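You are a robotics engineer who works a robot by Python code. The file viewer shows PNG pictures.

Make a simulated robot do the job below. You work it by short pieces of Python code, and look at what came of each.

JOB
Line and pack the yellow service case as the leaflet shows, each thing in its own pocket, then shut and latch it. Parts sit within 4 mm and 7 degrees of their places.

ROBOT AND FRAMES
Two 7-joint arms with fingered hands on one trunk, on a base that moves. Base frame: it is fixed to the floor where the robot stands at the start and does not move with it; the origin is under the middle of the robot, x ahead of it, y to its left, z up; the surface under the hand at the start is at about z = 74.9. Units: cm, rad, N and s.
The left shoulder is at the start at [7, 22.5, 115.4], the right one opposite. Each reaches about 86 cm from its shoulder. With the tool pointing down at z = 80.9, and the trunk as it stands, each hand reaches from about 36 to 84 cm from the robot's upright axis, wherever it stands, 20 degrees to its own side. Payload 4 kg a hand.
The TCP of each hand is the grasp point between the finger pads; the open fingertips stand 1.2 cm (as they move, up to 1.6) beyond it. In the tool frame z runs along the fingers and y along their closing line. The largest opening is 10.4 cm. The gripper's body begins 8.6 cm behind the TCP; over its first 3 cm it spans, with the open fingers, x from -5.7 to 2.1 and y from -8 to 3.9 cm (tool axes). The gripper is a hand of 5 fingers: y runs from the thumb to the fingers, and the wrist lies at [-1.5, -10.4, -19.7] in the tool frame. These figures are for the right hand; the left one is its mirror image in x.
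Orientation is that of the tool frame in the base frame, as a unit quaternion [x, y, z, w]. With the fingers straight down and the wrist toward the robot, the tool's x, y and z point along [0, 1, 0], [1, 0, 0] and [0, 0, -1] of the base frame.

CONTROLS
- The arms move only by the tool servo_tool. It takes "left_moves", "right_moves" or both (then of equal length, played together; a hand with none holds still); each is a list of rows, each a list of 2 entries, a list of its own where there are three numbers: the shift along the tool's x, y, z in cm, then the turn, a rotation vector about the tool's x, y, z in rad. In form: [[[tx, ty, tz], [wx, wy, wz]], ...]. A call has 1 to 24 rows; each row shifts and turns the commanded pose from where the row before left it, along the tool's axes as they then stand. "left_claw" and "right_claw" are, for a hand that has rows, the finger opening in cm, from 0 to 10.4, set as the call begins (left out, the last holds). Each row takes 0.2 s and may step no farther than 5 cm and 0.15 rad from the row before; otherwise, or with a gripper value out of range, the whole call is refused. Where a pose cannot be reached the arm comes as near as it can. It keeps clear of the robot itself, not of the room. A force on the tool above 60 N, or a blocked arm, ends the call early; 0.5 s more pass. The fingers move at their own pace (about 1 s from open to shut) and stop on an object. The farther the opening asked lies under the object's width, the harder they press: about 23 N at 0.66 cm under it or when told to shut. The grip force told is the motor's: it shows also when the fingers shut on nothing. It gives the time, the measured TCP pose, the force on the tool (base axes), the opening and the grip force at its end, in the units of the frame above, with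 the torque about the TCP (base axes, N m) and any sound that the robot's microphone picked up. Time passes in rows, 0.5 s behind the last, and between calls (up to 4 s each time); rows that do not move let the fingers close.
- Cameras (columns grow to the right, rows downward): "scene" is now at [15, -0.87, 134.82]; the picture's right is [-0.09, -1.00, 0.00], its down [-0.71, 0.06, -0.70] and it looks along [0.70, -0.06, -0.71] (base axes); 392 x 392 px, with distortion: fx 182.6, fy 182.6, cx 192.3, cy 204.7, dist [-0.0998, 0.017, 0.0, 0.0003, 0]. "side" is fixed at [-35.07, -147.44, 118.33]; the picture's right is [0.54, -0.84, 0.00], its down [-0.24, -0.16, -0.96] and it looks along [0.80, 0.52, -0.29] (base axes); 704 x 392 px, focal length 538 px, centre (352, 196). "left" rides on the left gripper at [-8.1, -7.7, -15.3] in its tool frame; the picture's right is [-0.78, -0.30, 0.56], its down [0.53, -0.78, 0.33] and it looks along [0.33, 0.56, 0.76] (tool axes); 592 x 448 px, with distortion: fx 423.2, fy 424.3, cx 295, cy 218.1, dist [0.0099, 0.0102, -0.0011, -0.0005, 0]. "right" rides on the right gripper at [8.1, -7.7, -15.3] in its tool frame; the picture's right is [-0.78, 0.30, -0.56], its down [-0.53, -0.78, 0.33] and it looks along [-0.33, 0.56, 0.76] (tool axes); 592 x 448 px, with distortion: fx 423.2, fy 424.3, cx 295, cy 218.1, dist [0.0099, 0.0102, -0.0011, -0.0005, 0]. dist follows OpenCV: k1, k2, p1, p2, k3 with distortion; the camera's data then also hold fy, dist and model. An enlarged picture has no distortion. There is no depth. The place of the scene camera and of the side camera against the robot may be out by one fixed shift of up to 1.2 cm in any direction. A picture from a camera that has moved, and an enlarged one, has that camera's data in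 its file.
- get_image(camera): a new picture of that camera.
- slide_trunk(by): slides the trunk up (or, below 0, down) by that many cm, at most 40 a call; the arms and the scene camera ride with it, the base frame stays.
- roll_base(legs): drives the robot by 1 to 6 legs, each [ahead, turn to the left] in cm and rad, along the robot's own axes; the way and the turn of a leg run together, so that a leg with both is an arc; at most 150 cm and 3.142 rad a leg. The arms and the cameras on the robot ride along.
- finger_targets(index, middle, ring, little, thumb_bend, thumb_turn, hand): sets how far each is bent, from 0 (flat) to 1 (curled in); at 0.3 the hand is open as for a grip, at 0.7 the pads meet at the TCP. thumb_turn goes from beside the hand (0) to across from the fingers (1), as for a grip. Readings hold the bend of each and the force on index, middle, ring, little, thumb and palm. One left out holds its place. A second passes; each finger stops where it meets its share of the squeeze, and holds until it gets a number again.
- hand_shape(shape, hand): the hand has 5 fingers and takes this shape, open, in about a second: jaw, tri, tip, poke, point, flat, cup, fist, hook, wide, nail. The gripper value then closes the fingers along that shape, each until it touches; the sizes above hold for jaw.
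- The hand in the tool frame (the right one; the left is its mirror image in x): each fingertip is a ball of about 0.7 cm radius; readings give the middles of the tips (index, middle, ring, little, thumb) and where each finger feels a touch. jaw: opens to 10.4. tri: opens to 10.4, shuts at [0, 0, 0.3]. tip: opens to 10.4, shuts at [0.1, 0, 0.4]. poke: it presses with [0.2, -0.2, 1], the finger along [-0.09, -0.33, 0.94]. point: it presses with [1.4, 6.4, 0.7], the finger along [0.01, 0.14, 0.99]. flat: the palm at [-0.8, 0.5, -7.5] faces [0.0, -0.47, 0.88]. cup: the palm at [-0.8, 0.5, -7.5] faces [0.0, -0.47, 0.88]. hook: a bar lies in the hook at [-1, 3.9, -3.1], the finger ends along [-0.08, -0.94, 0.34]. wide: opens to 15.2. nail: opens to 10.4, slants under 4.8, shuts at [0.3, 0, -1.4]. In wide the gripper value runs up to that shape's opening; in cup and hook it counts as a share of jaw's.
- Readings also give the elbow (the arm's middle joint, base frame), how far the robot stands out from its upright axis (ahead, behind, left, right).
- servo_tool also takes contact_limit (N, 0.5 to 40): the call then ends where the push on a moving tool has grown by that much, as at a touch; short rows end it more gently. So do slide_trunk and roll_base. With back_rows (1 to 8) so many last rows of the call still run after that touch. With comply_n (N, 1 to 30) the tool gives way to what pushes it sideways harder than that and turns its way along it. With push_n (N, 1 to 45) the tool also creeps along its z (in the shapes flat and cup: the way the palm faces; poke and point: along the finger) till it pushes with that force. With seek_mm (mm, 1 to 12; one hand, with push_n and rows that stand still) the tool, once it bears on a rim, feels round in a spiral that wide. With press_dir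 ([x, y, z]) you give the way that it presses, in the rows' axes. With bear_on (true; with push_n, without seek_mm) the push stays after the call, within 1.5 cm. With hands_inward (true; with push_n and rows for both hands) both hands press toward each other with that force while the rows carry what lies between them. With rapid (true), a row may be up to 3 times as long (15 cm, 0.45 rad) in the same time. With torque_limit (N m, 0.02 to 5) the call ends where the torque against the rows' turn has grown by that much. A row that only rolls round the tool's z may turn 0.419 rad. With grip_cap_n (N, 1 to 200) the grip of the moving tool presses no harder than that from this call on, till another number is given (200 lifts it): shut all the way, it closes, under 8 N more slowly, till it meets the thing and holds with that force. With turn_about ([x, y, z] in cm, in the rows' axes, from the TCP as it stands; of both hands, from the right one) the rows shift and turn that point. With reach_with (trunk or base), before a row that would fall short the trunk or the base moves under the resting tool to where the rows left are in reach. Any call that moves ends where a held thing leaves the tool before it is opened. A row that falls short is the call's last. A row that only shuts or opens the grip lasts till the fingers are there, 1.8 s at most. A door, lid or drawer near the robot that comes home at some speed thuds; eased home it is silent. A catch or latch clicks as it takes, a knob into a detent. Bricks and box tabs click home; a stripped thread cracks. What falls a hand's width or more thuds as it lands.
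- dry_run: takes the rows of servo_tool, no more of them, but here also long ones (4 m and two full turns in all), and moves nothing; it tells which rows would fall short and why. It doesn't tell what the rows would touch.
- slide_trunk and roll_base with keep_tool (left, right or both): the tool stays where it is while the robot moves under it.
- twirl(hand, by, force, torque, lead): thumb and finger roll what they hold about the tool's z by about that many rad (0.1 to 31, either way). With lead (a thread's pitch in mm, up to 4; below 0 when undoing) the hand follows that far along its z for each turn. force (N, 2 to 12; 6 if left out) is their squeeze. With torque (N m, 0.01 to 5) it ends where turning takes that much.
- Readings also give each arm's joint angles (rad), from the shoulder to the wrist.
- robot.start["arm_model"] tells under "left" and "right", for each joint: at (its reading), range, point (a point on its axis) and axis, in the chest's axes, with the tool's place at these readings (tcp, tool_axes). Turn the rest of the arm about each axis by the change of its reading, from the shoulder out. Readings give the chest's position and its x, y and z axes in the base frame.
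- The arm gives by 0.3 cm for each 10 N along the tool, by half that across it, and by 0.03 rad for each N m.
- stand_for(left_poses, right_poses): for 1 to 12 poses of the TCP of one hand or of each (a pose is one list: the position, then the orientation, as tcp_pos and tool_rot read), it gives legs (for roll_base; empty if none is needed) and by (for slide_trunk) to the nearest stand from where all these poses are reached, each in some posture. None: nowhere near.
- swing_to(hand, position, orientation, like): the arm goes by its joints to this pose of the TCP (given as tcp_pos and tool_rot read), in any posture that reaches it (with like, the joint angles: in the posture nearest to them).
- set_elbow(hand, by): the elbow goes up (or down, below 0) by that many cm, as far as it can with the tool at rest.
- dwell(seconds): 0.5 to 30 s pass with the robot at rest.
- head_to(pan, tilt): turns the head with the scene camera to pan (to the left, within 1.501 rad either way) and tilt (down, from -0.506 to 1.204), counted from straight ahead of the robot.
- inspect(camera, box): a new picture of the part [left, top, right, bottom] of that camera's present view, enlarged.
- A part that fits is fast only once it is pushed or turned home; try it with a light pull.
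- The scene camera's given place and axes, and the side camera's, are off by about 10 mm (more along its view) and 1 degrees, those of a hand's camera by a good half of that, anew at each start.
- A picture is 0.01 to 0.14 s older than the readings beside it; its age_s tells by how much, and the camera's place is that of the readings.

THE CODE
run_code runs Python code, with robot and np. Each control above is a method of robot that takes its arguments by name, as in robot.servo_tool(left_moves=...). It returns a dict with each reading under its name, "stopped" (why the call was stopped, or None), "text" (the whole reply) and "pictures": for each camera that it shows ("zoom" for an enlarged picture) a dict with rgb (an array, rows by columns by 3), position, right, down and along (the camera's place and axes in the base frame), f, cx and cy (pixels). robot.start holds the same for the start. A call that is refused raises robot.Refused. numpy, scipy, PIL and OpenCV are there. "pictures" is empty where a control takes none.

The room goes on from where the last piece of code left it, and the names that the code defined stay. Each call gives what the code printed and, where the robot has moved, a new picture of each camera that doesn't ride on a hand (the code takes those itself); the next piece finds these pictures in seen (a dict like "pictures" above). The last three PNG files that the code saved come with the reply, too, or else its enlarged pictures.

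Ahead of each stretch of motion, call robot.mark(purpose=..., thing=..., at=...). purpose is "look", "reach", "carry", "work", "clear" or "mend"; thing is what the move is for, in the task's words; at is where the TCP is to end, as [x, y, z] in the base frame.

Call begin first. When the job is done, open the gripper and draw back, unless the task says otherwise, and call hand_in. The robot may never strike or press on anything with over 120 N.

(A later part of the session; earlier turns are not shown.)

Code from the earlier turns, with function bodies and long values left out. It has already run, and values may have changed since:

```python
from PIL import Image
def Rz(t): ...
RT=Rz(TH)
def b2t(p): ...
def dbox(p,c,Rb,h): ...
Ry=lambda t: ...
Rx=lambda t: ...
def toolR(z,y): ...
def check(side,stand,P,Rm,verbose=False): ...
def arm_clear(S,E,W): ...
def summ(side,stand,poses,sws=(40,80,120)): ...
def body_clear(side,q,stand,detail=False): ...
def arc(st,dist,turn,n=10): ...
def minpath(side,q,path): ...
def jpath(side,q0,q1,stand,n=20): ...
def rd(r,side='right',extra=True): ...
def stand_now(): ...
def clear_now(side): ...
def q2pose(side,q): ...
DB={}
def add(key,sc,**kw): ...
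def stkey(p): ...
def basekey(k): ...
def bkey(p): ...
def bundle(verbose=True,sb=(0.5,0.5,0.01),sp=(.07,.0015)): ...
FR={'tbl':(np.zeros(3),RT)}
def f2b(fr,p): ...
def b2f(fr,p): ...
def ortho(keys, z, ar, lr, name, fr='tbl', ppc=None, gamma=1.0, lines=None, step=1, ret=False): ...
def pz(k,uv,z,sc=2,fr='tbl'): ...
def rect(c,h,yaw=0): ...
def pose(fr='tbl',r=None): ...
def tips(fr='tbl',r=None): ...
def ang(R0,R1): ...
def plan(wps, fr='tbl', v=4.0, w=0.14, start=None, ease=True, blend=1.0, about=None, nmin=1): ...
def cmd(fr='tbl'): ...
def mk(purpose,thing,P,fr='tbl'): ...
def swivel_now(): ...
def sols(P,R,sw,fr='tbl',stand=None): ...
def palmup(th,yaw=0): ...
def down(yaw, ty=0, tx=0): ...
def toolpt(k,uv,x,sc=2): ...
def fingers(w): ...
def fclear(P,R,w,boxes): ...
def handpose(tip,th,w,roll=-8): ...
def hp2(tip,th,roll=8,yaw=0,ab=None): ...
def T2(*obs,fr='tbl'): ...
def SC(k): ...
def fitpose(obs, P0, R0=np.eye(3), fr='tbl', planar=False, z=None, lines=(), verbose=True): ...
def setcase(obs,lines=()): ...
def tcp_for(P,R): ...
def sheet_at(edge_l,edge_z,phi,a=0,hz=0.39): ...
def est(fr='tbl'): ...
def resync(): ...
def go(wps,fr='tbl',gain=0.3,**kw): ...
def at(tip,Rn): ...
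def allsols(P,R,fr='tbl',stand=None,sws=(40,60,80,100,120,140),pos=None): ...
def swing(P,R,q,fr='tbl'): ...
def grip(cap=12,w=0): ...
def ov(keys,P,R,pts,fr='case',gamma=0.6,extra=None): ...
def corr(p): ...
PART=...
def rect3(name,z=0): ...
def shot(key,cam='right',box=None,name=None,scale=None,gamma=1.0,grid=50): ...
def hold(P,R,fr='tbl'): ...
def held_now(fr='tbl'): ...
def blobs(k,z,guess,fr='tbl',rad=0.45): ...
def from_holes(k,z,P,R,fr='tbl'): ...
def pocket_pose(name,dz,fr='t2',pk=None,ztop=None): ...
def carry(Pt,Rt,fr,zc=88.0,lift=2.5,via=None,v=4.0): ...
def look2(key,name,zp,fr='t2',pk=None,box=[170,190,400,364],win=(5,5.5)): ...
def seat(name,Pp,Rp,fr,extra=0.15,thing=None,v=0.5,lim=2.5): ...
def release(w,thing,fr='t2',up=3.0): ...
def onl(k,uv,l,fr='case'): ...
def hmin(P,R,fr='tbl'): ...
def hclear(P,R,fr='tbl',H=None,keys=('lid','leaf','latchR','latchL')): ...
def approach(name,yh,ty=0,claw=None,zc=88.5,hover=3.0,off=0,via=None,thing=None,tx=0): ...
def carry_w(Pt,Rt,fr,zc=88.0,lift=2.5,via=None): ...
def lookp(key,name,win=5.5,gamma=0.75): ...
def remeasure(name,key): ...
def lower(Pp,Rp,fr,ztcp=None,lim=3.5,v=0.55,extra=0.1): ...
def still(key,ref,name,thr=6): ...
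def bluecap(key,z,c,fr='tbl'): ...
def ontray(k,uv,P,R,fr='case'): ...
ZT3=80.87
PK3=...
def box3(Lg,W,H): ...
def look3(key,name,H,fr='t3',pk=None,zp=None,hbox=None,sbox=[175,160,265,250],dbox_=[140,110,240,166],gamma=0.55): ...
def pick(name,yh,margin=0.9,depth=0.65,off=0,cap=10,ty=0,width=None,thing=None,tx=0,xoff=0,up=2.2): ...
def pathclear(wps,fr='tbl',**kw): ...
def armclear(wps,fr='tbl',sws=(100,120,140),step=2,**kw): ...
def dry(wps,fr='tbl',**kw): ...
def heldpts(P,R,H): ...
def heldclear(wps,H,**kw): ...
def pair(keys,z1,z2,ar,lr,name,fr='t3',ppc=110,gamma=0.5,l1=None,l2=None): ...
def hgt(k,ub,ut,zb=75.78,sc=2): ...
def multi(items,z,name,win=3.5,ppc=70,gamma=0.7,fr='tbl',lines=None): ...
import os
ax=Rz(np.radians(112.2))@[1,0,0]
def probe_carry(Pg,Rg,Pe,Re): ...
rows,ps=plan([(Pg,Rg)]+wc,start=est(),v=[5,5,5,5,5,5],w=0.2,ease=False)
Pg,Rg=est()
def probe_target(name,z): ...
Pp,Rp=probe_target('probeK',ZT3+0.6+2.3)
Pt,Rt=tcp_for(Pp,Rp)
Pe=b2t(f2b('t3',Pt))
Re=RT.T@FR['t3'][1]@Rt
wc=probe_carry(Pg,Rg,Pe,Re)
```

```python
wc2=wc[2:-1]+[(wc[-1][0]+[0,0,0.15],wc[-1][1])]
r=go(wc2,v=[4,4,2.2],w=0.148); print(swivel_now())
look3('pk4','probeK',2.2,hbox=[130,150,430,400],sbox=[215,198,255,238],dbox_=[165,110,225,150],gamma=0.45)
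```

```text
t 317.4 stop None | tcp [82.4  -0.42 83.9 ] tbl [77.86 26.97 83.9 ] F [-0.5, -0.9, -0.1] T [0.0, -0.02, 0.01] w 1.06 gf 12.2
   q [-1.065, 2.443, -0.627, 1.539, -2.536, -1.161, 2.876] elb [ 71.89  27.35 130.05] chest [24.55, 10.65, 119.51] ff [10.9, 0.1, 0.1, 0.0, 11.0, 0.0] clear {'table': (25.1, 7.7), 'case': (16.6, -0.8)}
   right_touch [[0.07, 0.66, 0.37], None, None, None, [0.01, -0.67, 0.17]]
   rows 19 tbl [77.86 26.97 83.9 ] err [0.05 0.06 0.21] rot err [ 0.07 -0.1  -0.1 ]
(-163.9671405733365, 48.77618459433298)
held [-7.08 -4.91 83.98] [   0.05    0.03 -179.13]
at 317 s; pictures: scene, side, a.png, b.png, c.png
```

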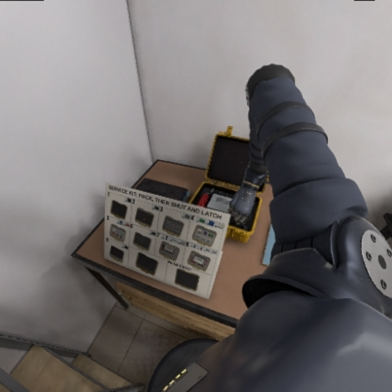

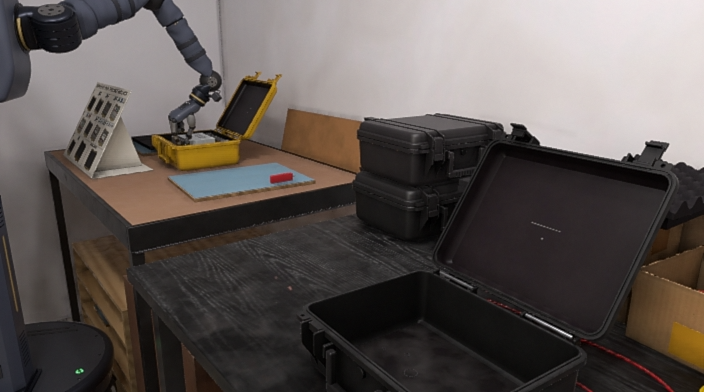

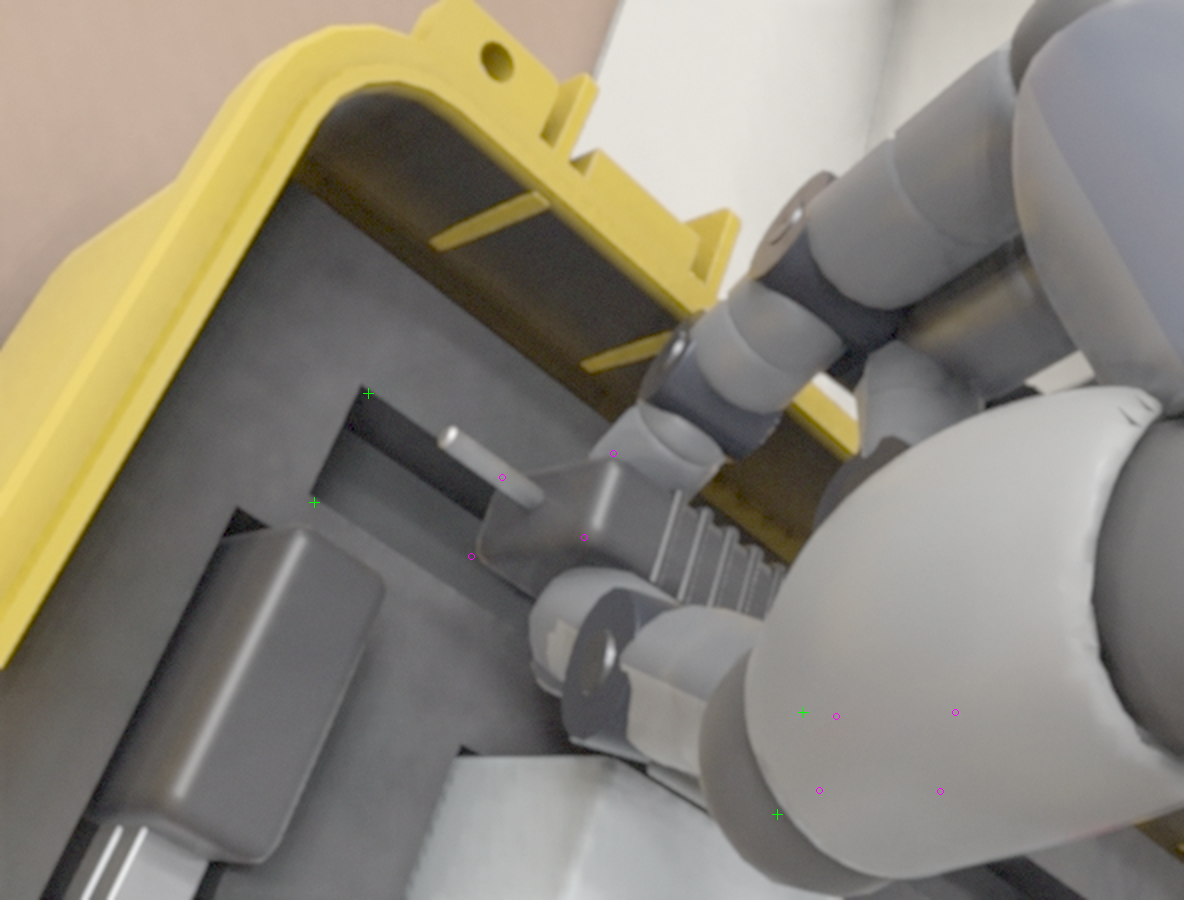

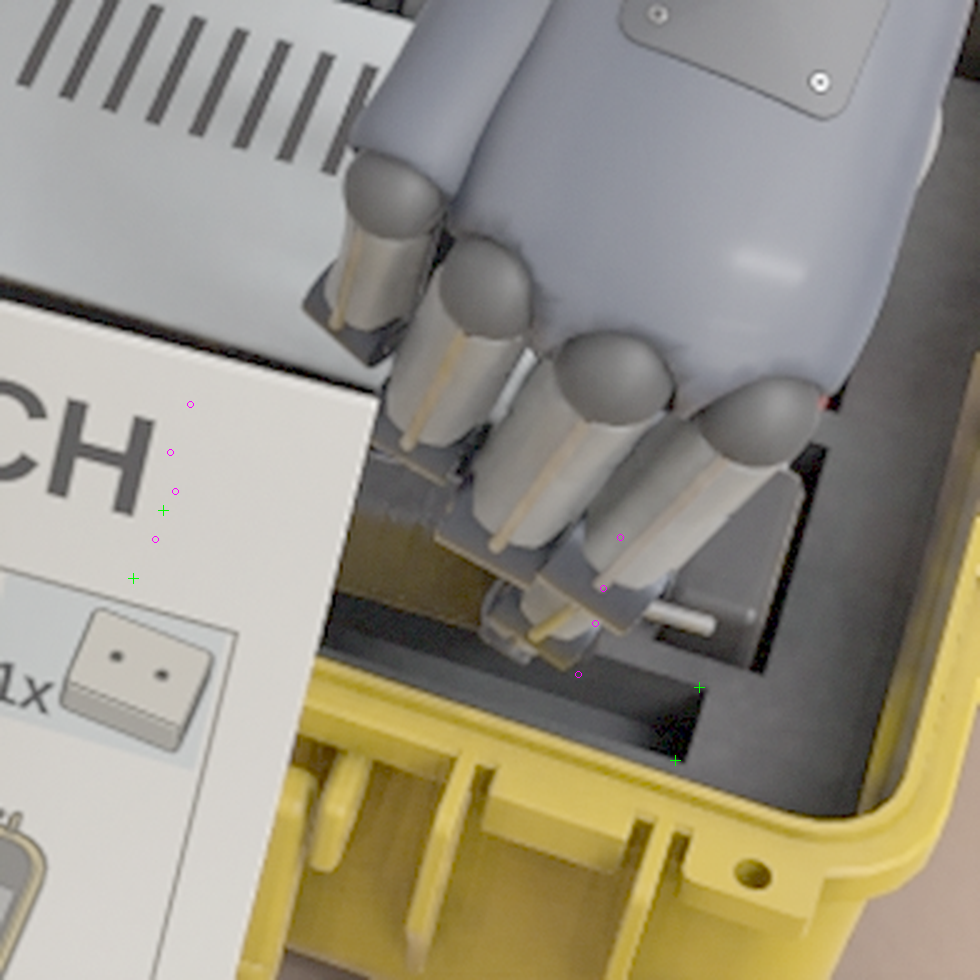

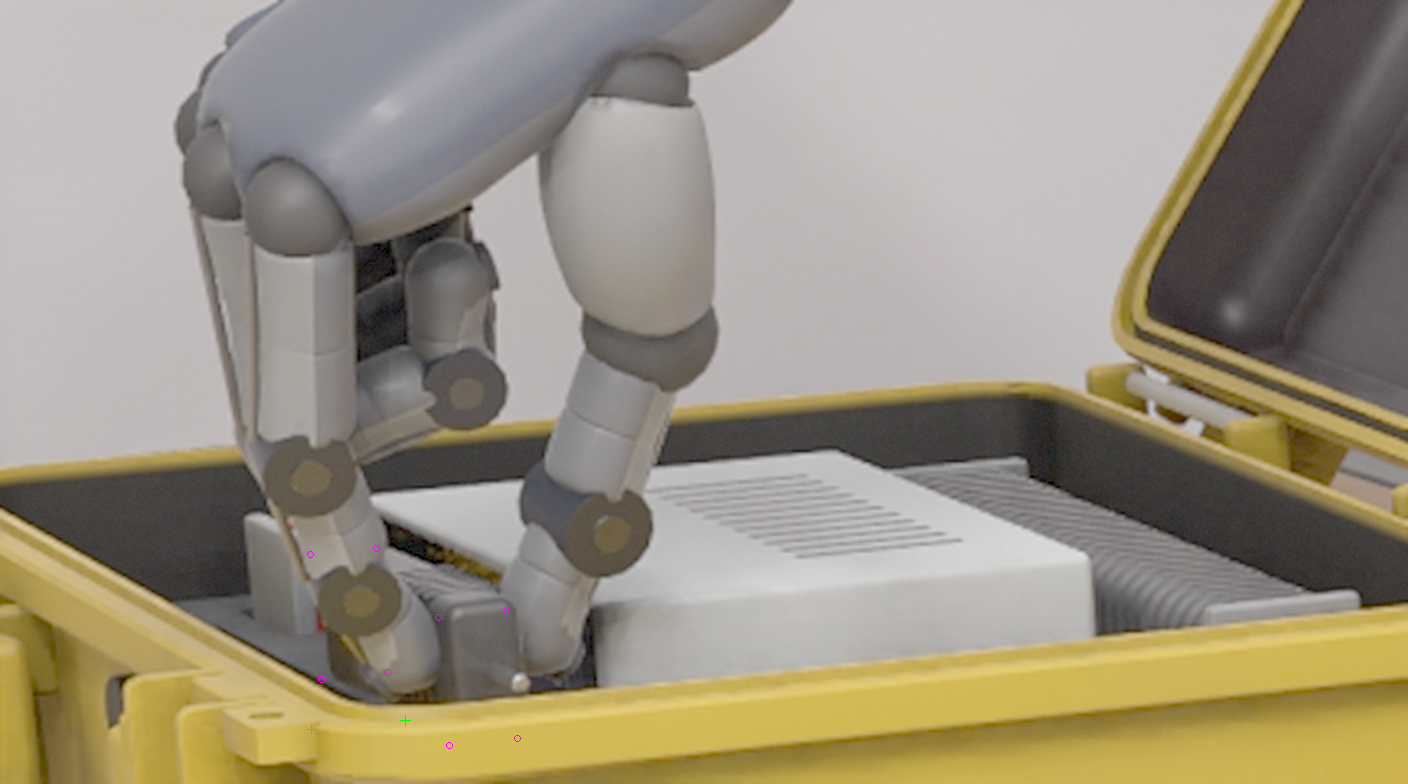

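```python
pkl=[rect(PK3['probeK'],np.array(PK3['probeK'][2:])/2,0.9)]
def tri3(key,zs,ar,lr,name,lines=None,ppc=80,gamma=0.45,fr='t3'):
    ims=[]
    for z in zs:
        ortho(key,z,ar,lr,'t1.png',fr,ppc=ppc,gamma=gamma,lines=lines); ims.append(Image.open('t1.png').copy())
    os.remove('t1.png'); im=Image.new('RGB',(ims[0].width,sum(i.height+6 for i in ims))); y=0
    for i in ims: im.paste(i,(0,y)); y+=i.height+6
    im.save(name)
shot('pk5',box=[200,225,340,330],name='c.png',gamma=0.4)
tri3(['pk5','pk4'],[ZT3,ZT3+1.0,ZT3+2.1,ZT3+3.15],(-8.5,-5.5),(-11.5,-3.5),'a.png',pkl,ppc=100)
tri3('pk4s',[ZT3,ZT3+1.0,ZT3+2.1],(-8.5,-5.0),(-11.5,-2.5),'b.png',pkl,ppc=90)
print(b2f('t3',corr(DB['pk4'])['position']))
```

```text
[  0.79 -18.13  97.67]
at 317 s; pictures: c.png, a.png, b.png
```

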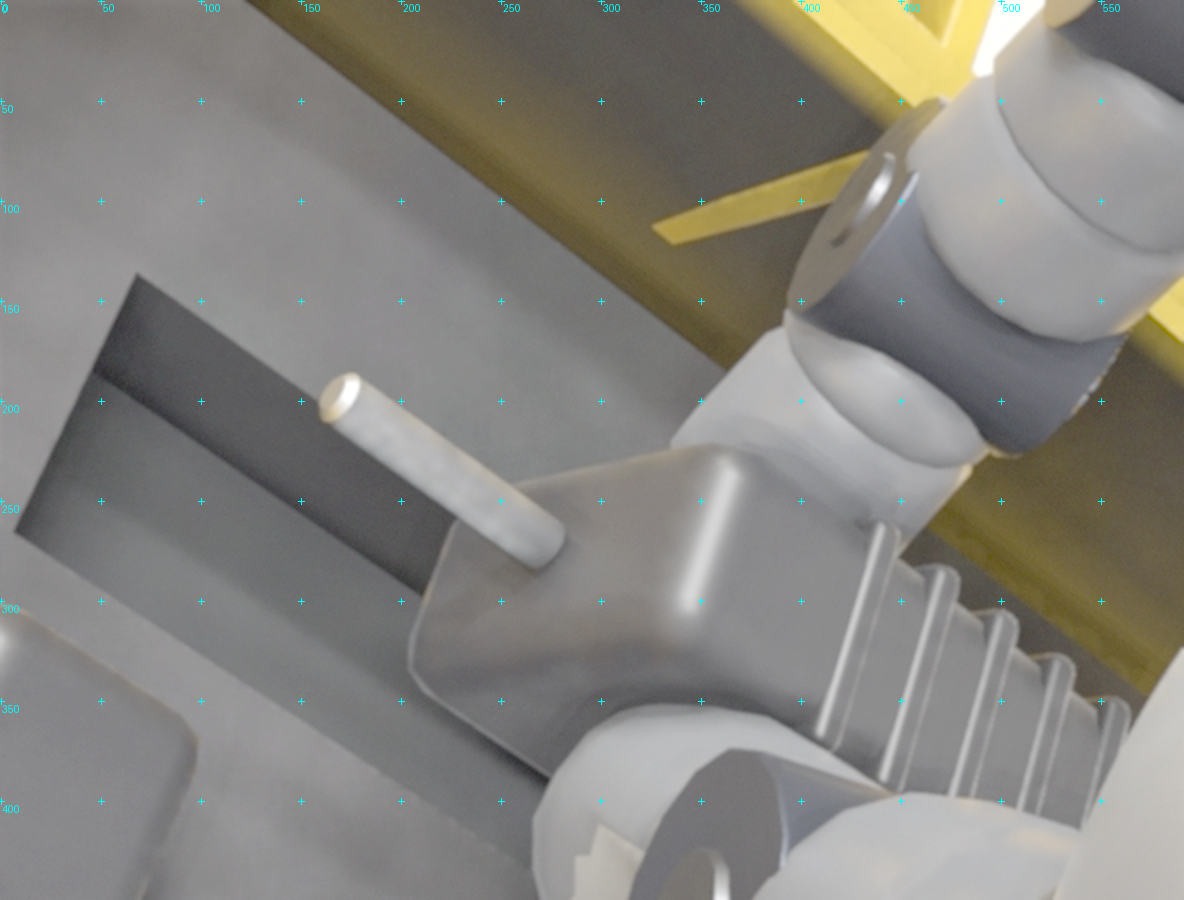

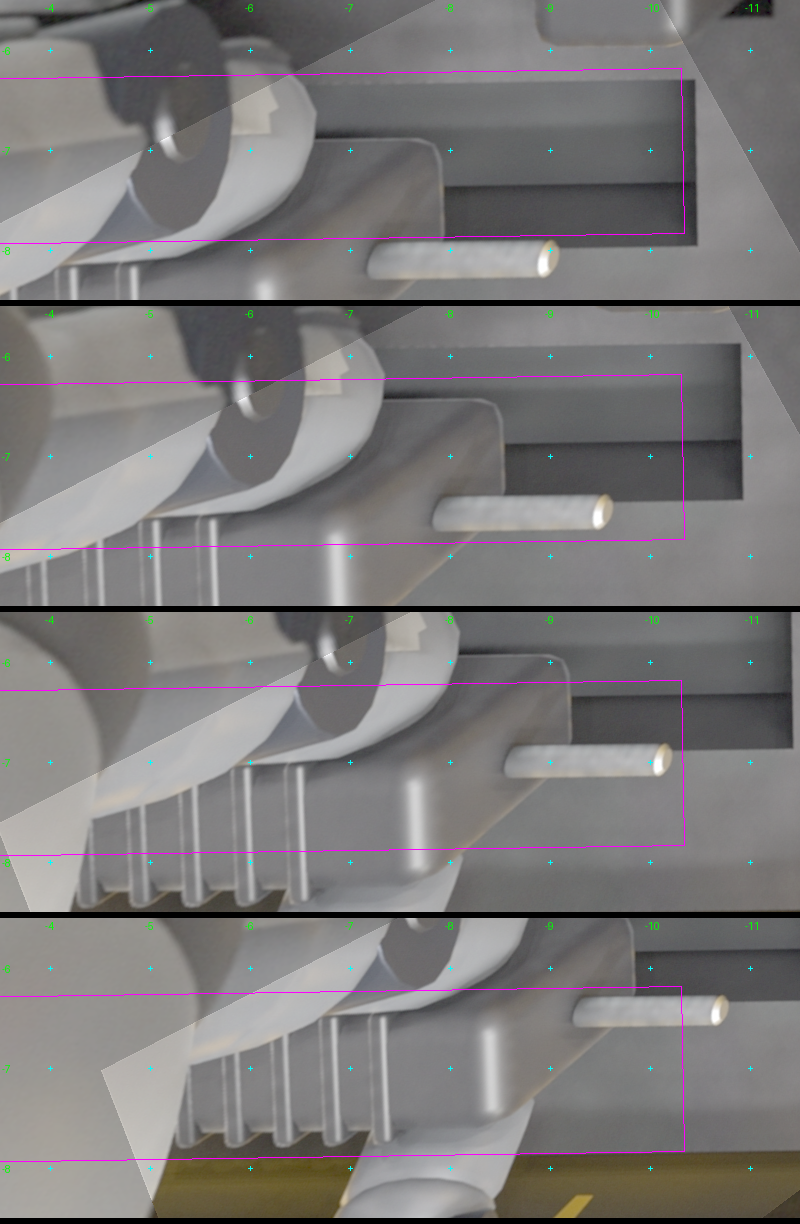

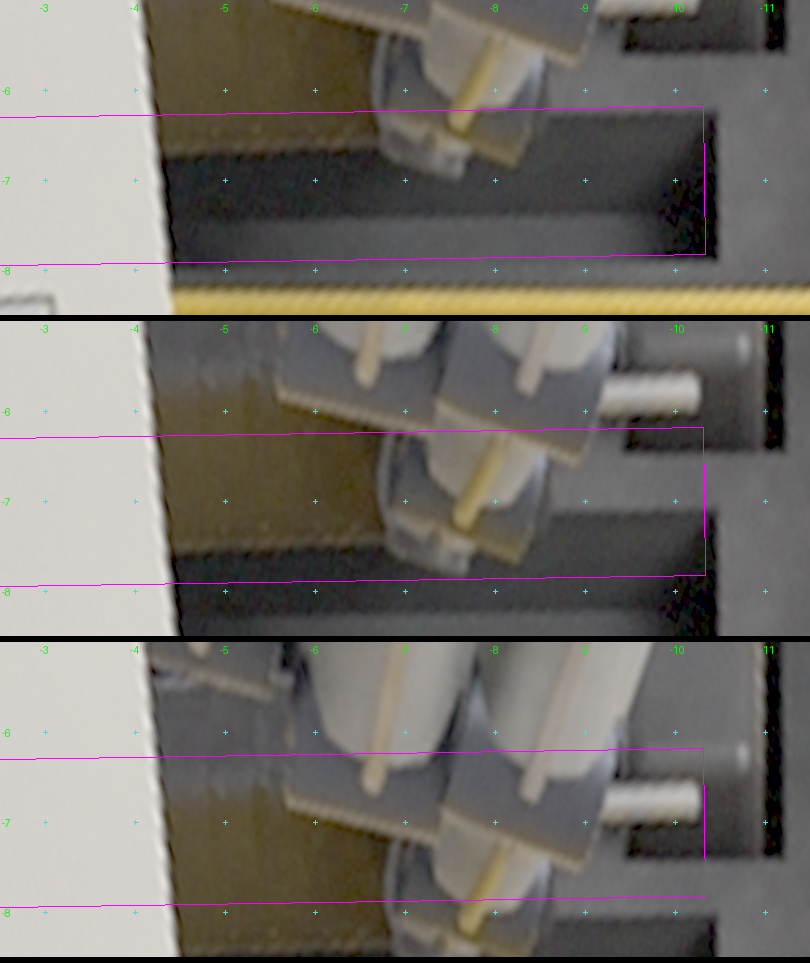

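```python
P,R=est('t3'); print(P)
wl=[([P[0]-0.17,P[1]-0.03,P[2]-0.35],R),([P[0]-0.17,P[1]-0.03,82.55],R)]
if dry(wl,'t3',v=0.5,blend=0.3):
    r=go(wl,fr='t3',v=0.5,contact_limit=2.0,blend=0.3)
    shot('pk6',box=[170,200,370,350],name='a.png',gamma=0.4); shot('pk6s','scene',box=[222,205,252,235],name='b.png',gamma=0.4); shot('pk6d','side',box=[165,110,225,150],name='c.png',gamma=0.6)
```

```text
[-7.01 -7.41 83.75]
4 every row is in reach

t 318.6 stop None | tcp [82.1  -0.47 82.53] tbl [77.59 26.83 82.53] F [0.0, 0.7, -0.9] T [0.0, -0.01, -0.01] w 1.06 gf 11.7
   q [-1.101, 2.429, -0.599, 1.527, -2.527, -1.143, 2.869] elb [ 72.41  27.29 129.19] chest [24.56, 10.66, 119.5] ff [11.0, 0.0, 0.0, 0.1, 11.0, 0.0] clear {'table': (23.9, 6.5), 'case': (15.4, -2.0)}
   right_touch [[0.09, 0.64, 0.34], None, None, None, [0.01, -0.65, 0.21]]
   rows 4 t3 [-7.24 -7.54 82.53] err [-0.05 -0.09 -0.02] rot err [ 0.06 -0.06 -0.16]
at 319 s; pictures: scene, side, a.png, b.png, c.png
```

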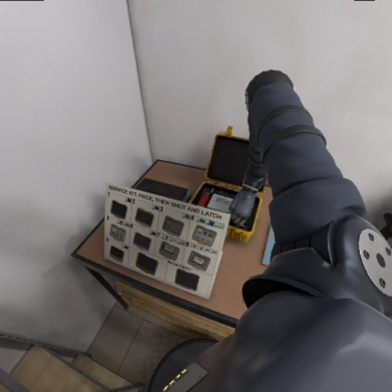

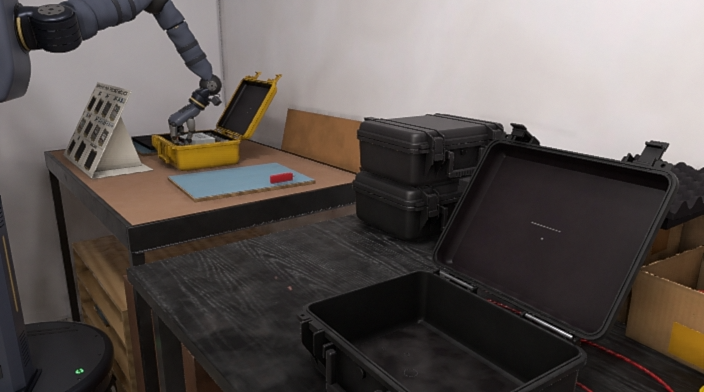

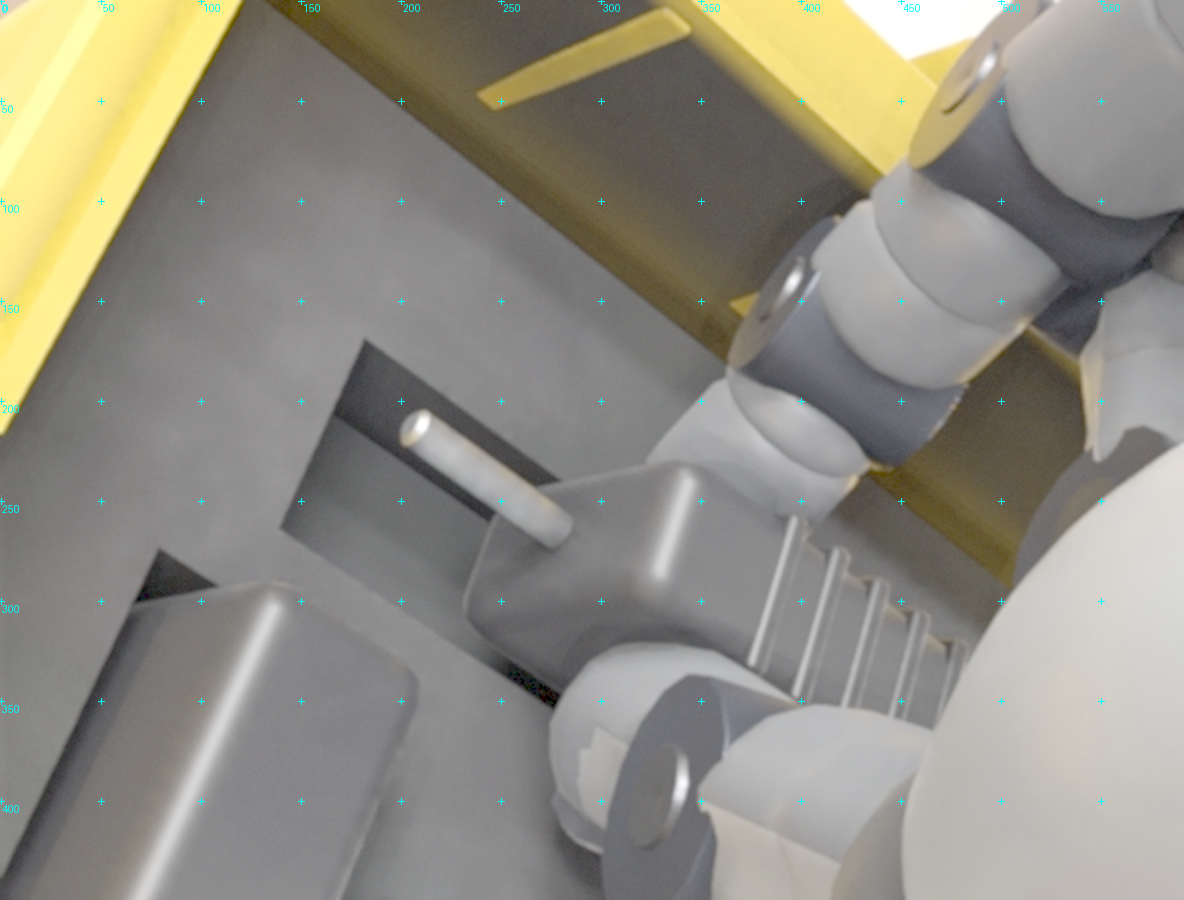

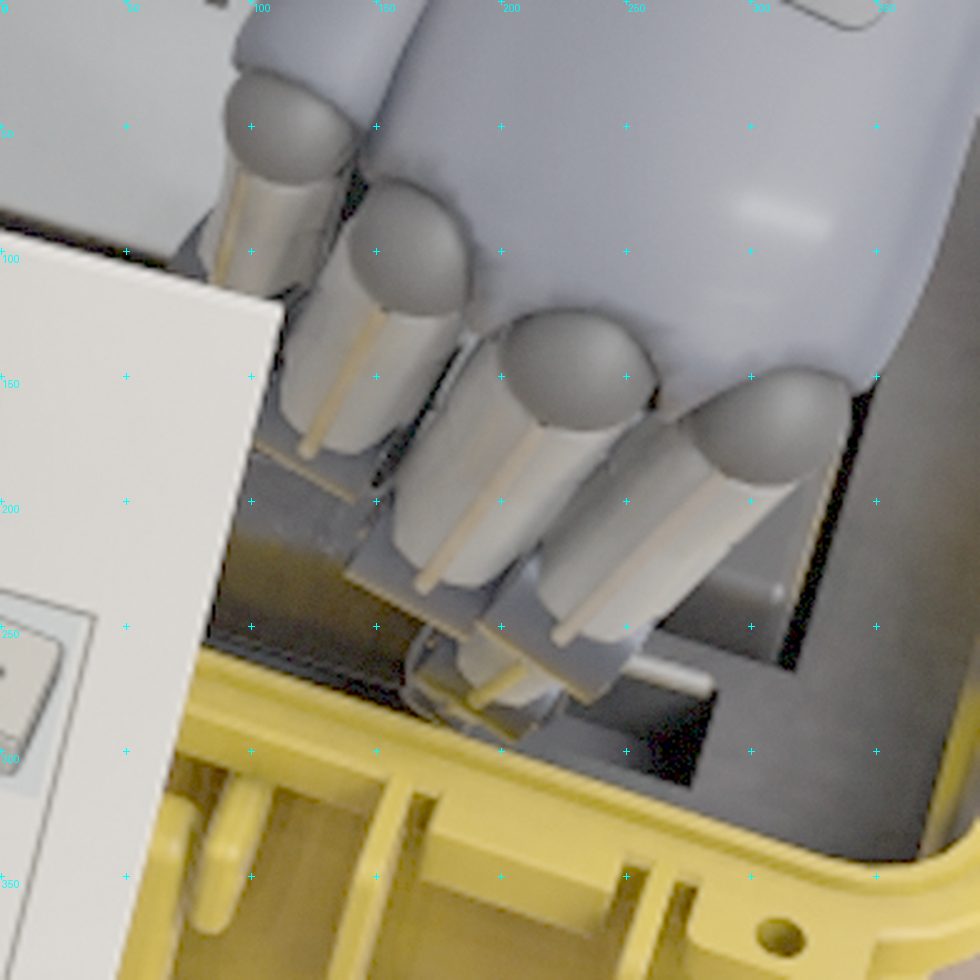

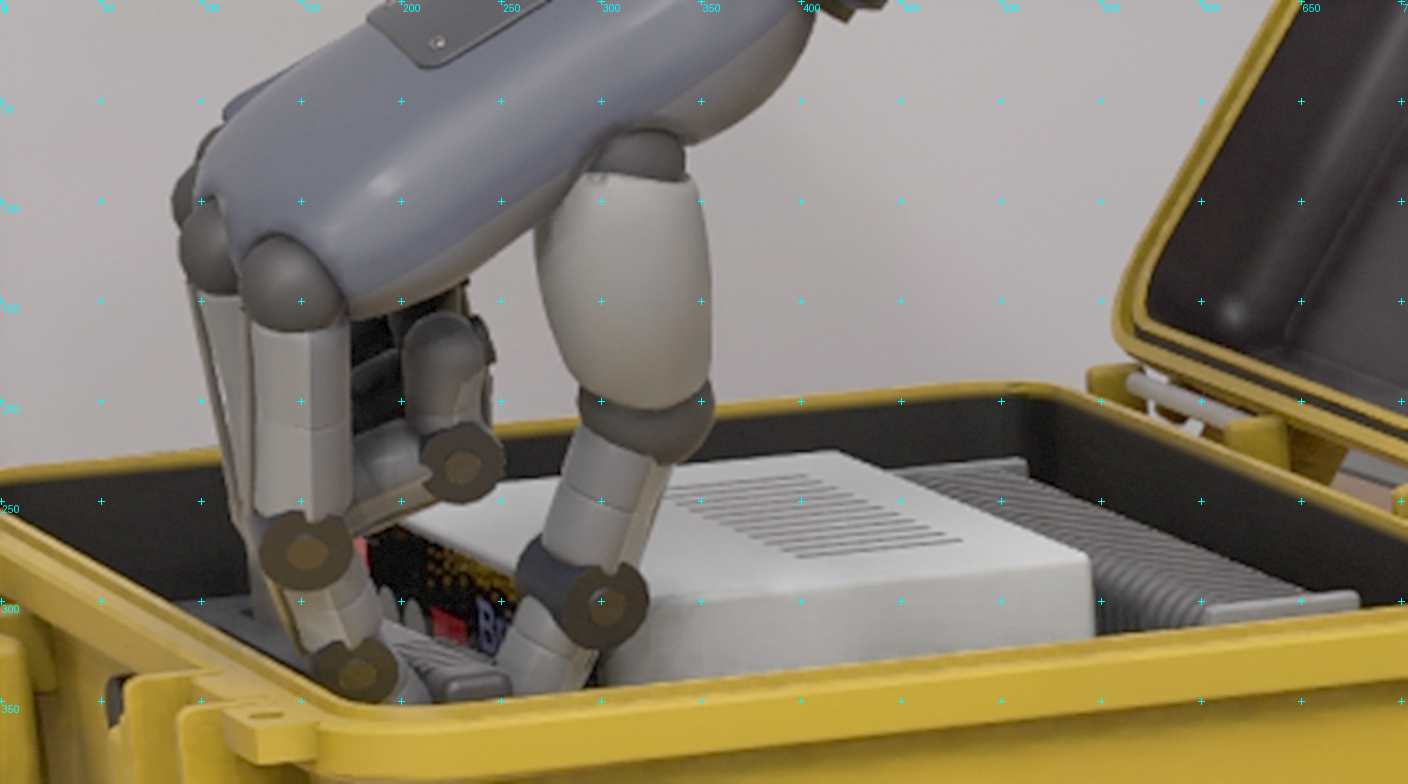

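```python
P,R=est('t3')
r=go([([P[0],P[1]+0.08,82.25],R)],fr='t3',v=0.3,contact_limit=2.0)
shot('pk7',box=[170,200,370,350],name='a.png',gamma=0.4); shot('pk7s','scene',box=[222,205,252,235],name='b.png',gamma=0.4)
```

```text
t 319.8 stop stopped in row 2 (right hand): the force on the tool changed by as much as was asked; the commanded pose now lies on the row's line, as far along as the tool got | tcp [82.36 -0.48 82.42] tbl [77.84 26.9  82.42] F [1.0, 0.5, 1.6] T [-0.02, -0.01, -0.01] w 1.06 gf 11.8
   q [-1.114, 2.426, -0.59, 1.517, -2.525, -1.145, 2.869] elb [ 72.5   27.12 128.63] chest [24.55, 10.67, 119.5] ff [11.5, 0.1, 0.1, 0.0, 11.1, 0.0] clear {'table': (23.5, 6.2), 'case': (15.0, -2.3)}
   right_touch [[0.17, 0.66, 0.45], None, None, None, [-0.02, -0.69, 0.13]]
   rows 2 t3 [-6.99 -7.44 82.42] err [ 0.21 -0.05  0.17] rot err [ 0.04 -0.04 -0.11]
at 320 s; pictures: scene, side, a.png, b.png
```

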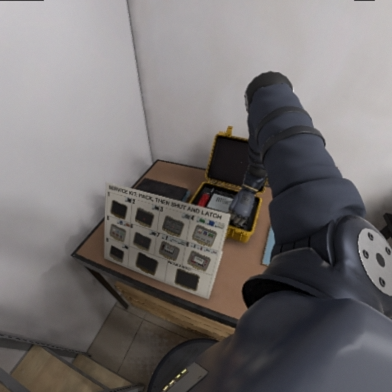

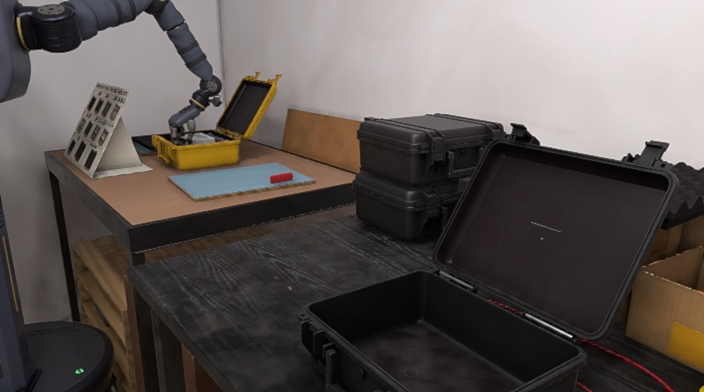

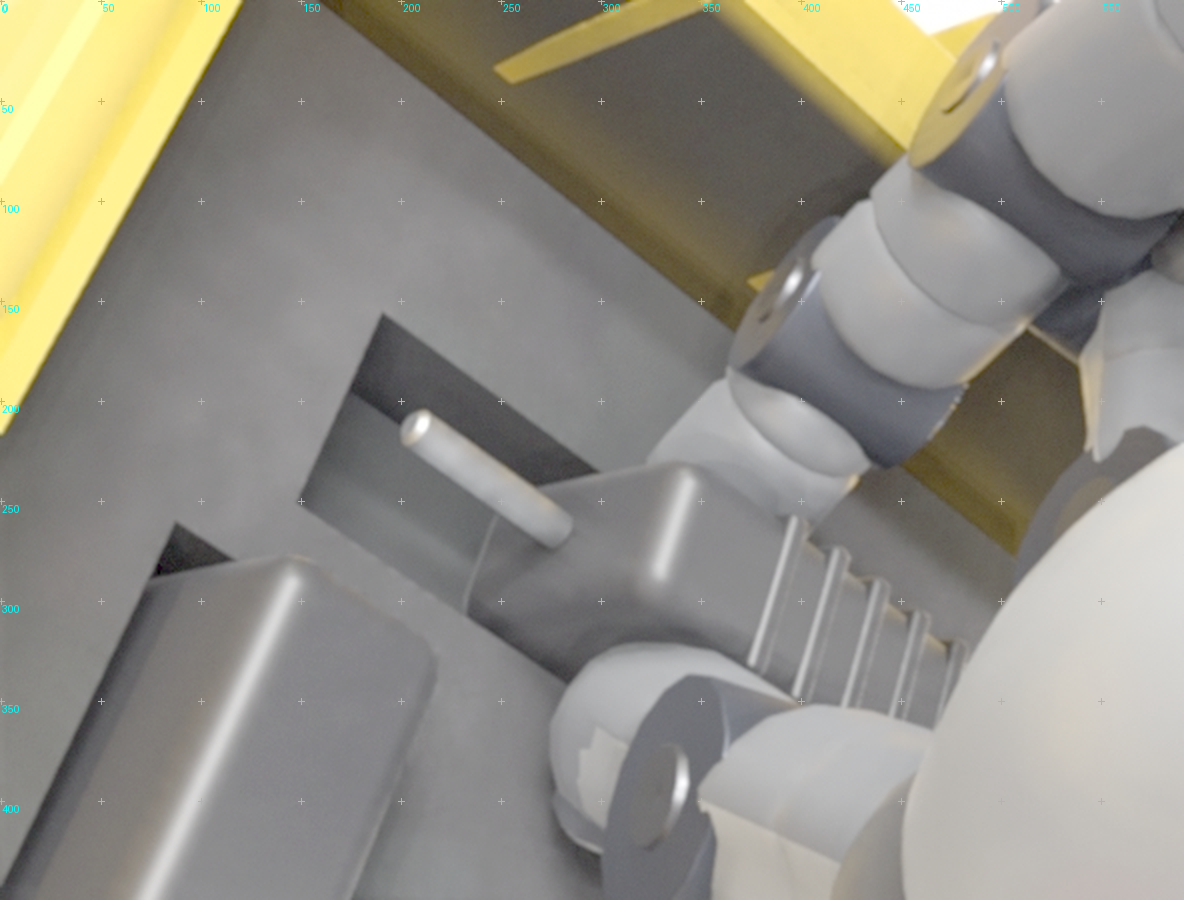

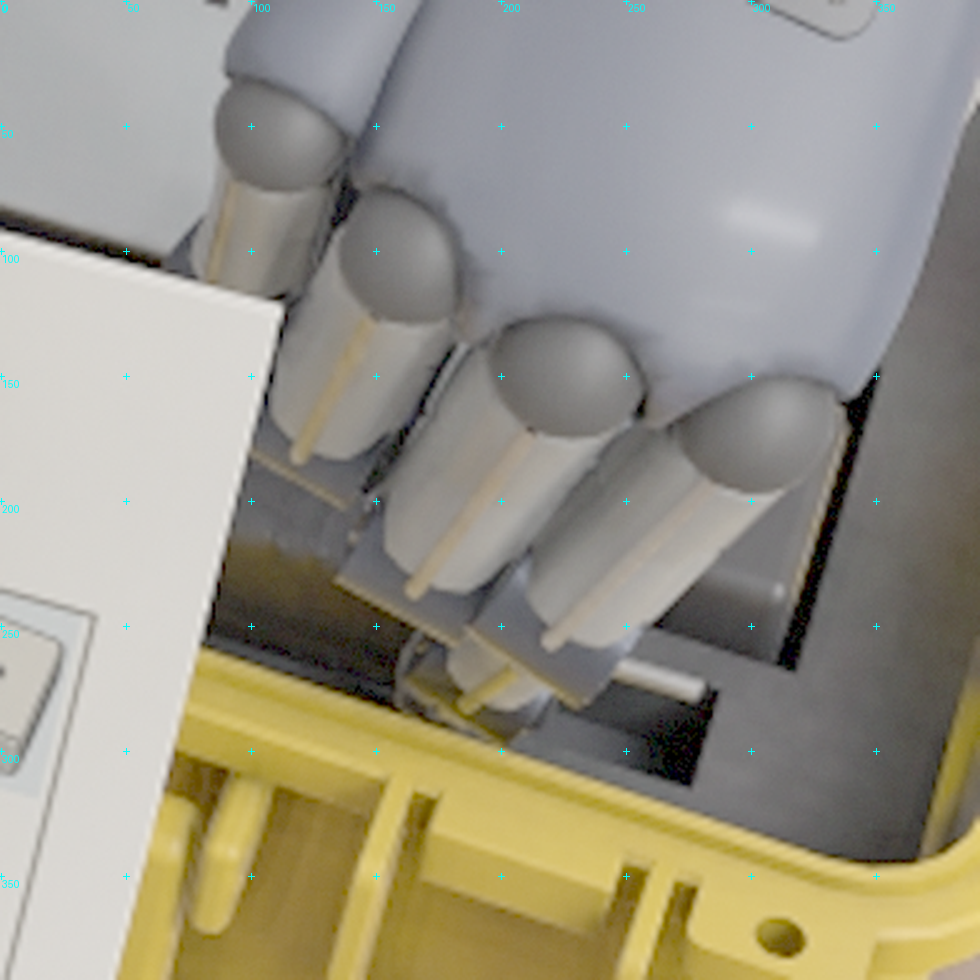

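```python
P,R=est('t3')
if dry([(P+[0,0,3.4],R)],'t3',v=1.5):
    r=release(1.6,'black probe','t3',up=3.4)
    shot('pk8',box=[100,150,400,400],name='a.png',gamma=0.45); shot('pk8s','scene',box=[222,205,252,235],name='b.png',gamma=0.4); shot('pk9',name='c.png',gamma=0.5)
```

```text
4 every row is in reach

t 321.9 stop None | tcp [82.36 -0.46 85.73] tbl [77.84 26.92 85.73] F [0.4, -0.4, 0.3] T [-0.01, 0.01, 0.02] w 1.87 gf 0.0
   rows 6 t3 [-7.   -7.42 85.73] err [-0.01  0.02 -0.09] rot err [ 0.  0. -0.]
at 322 s; pictures: scene, side, a.png, b.png, c.png
```

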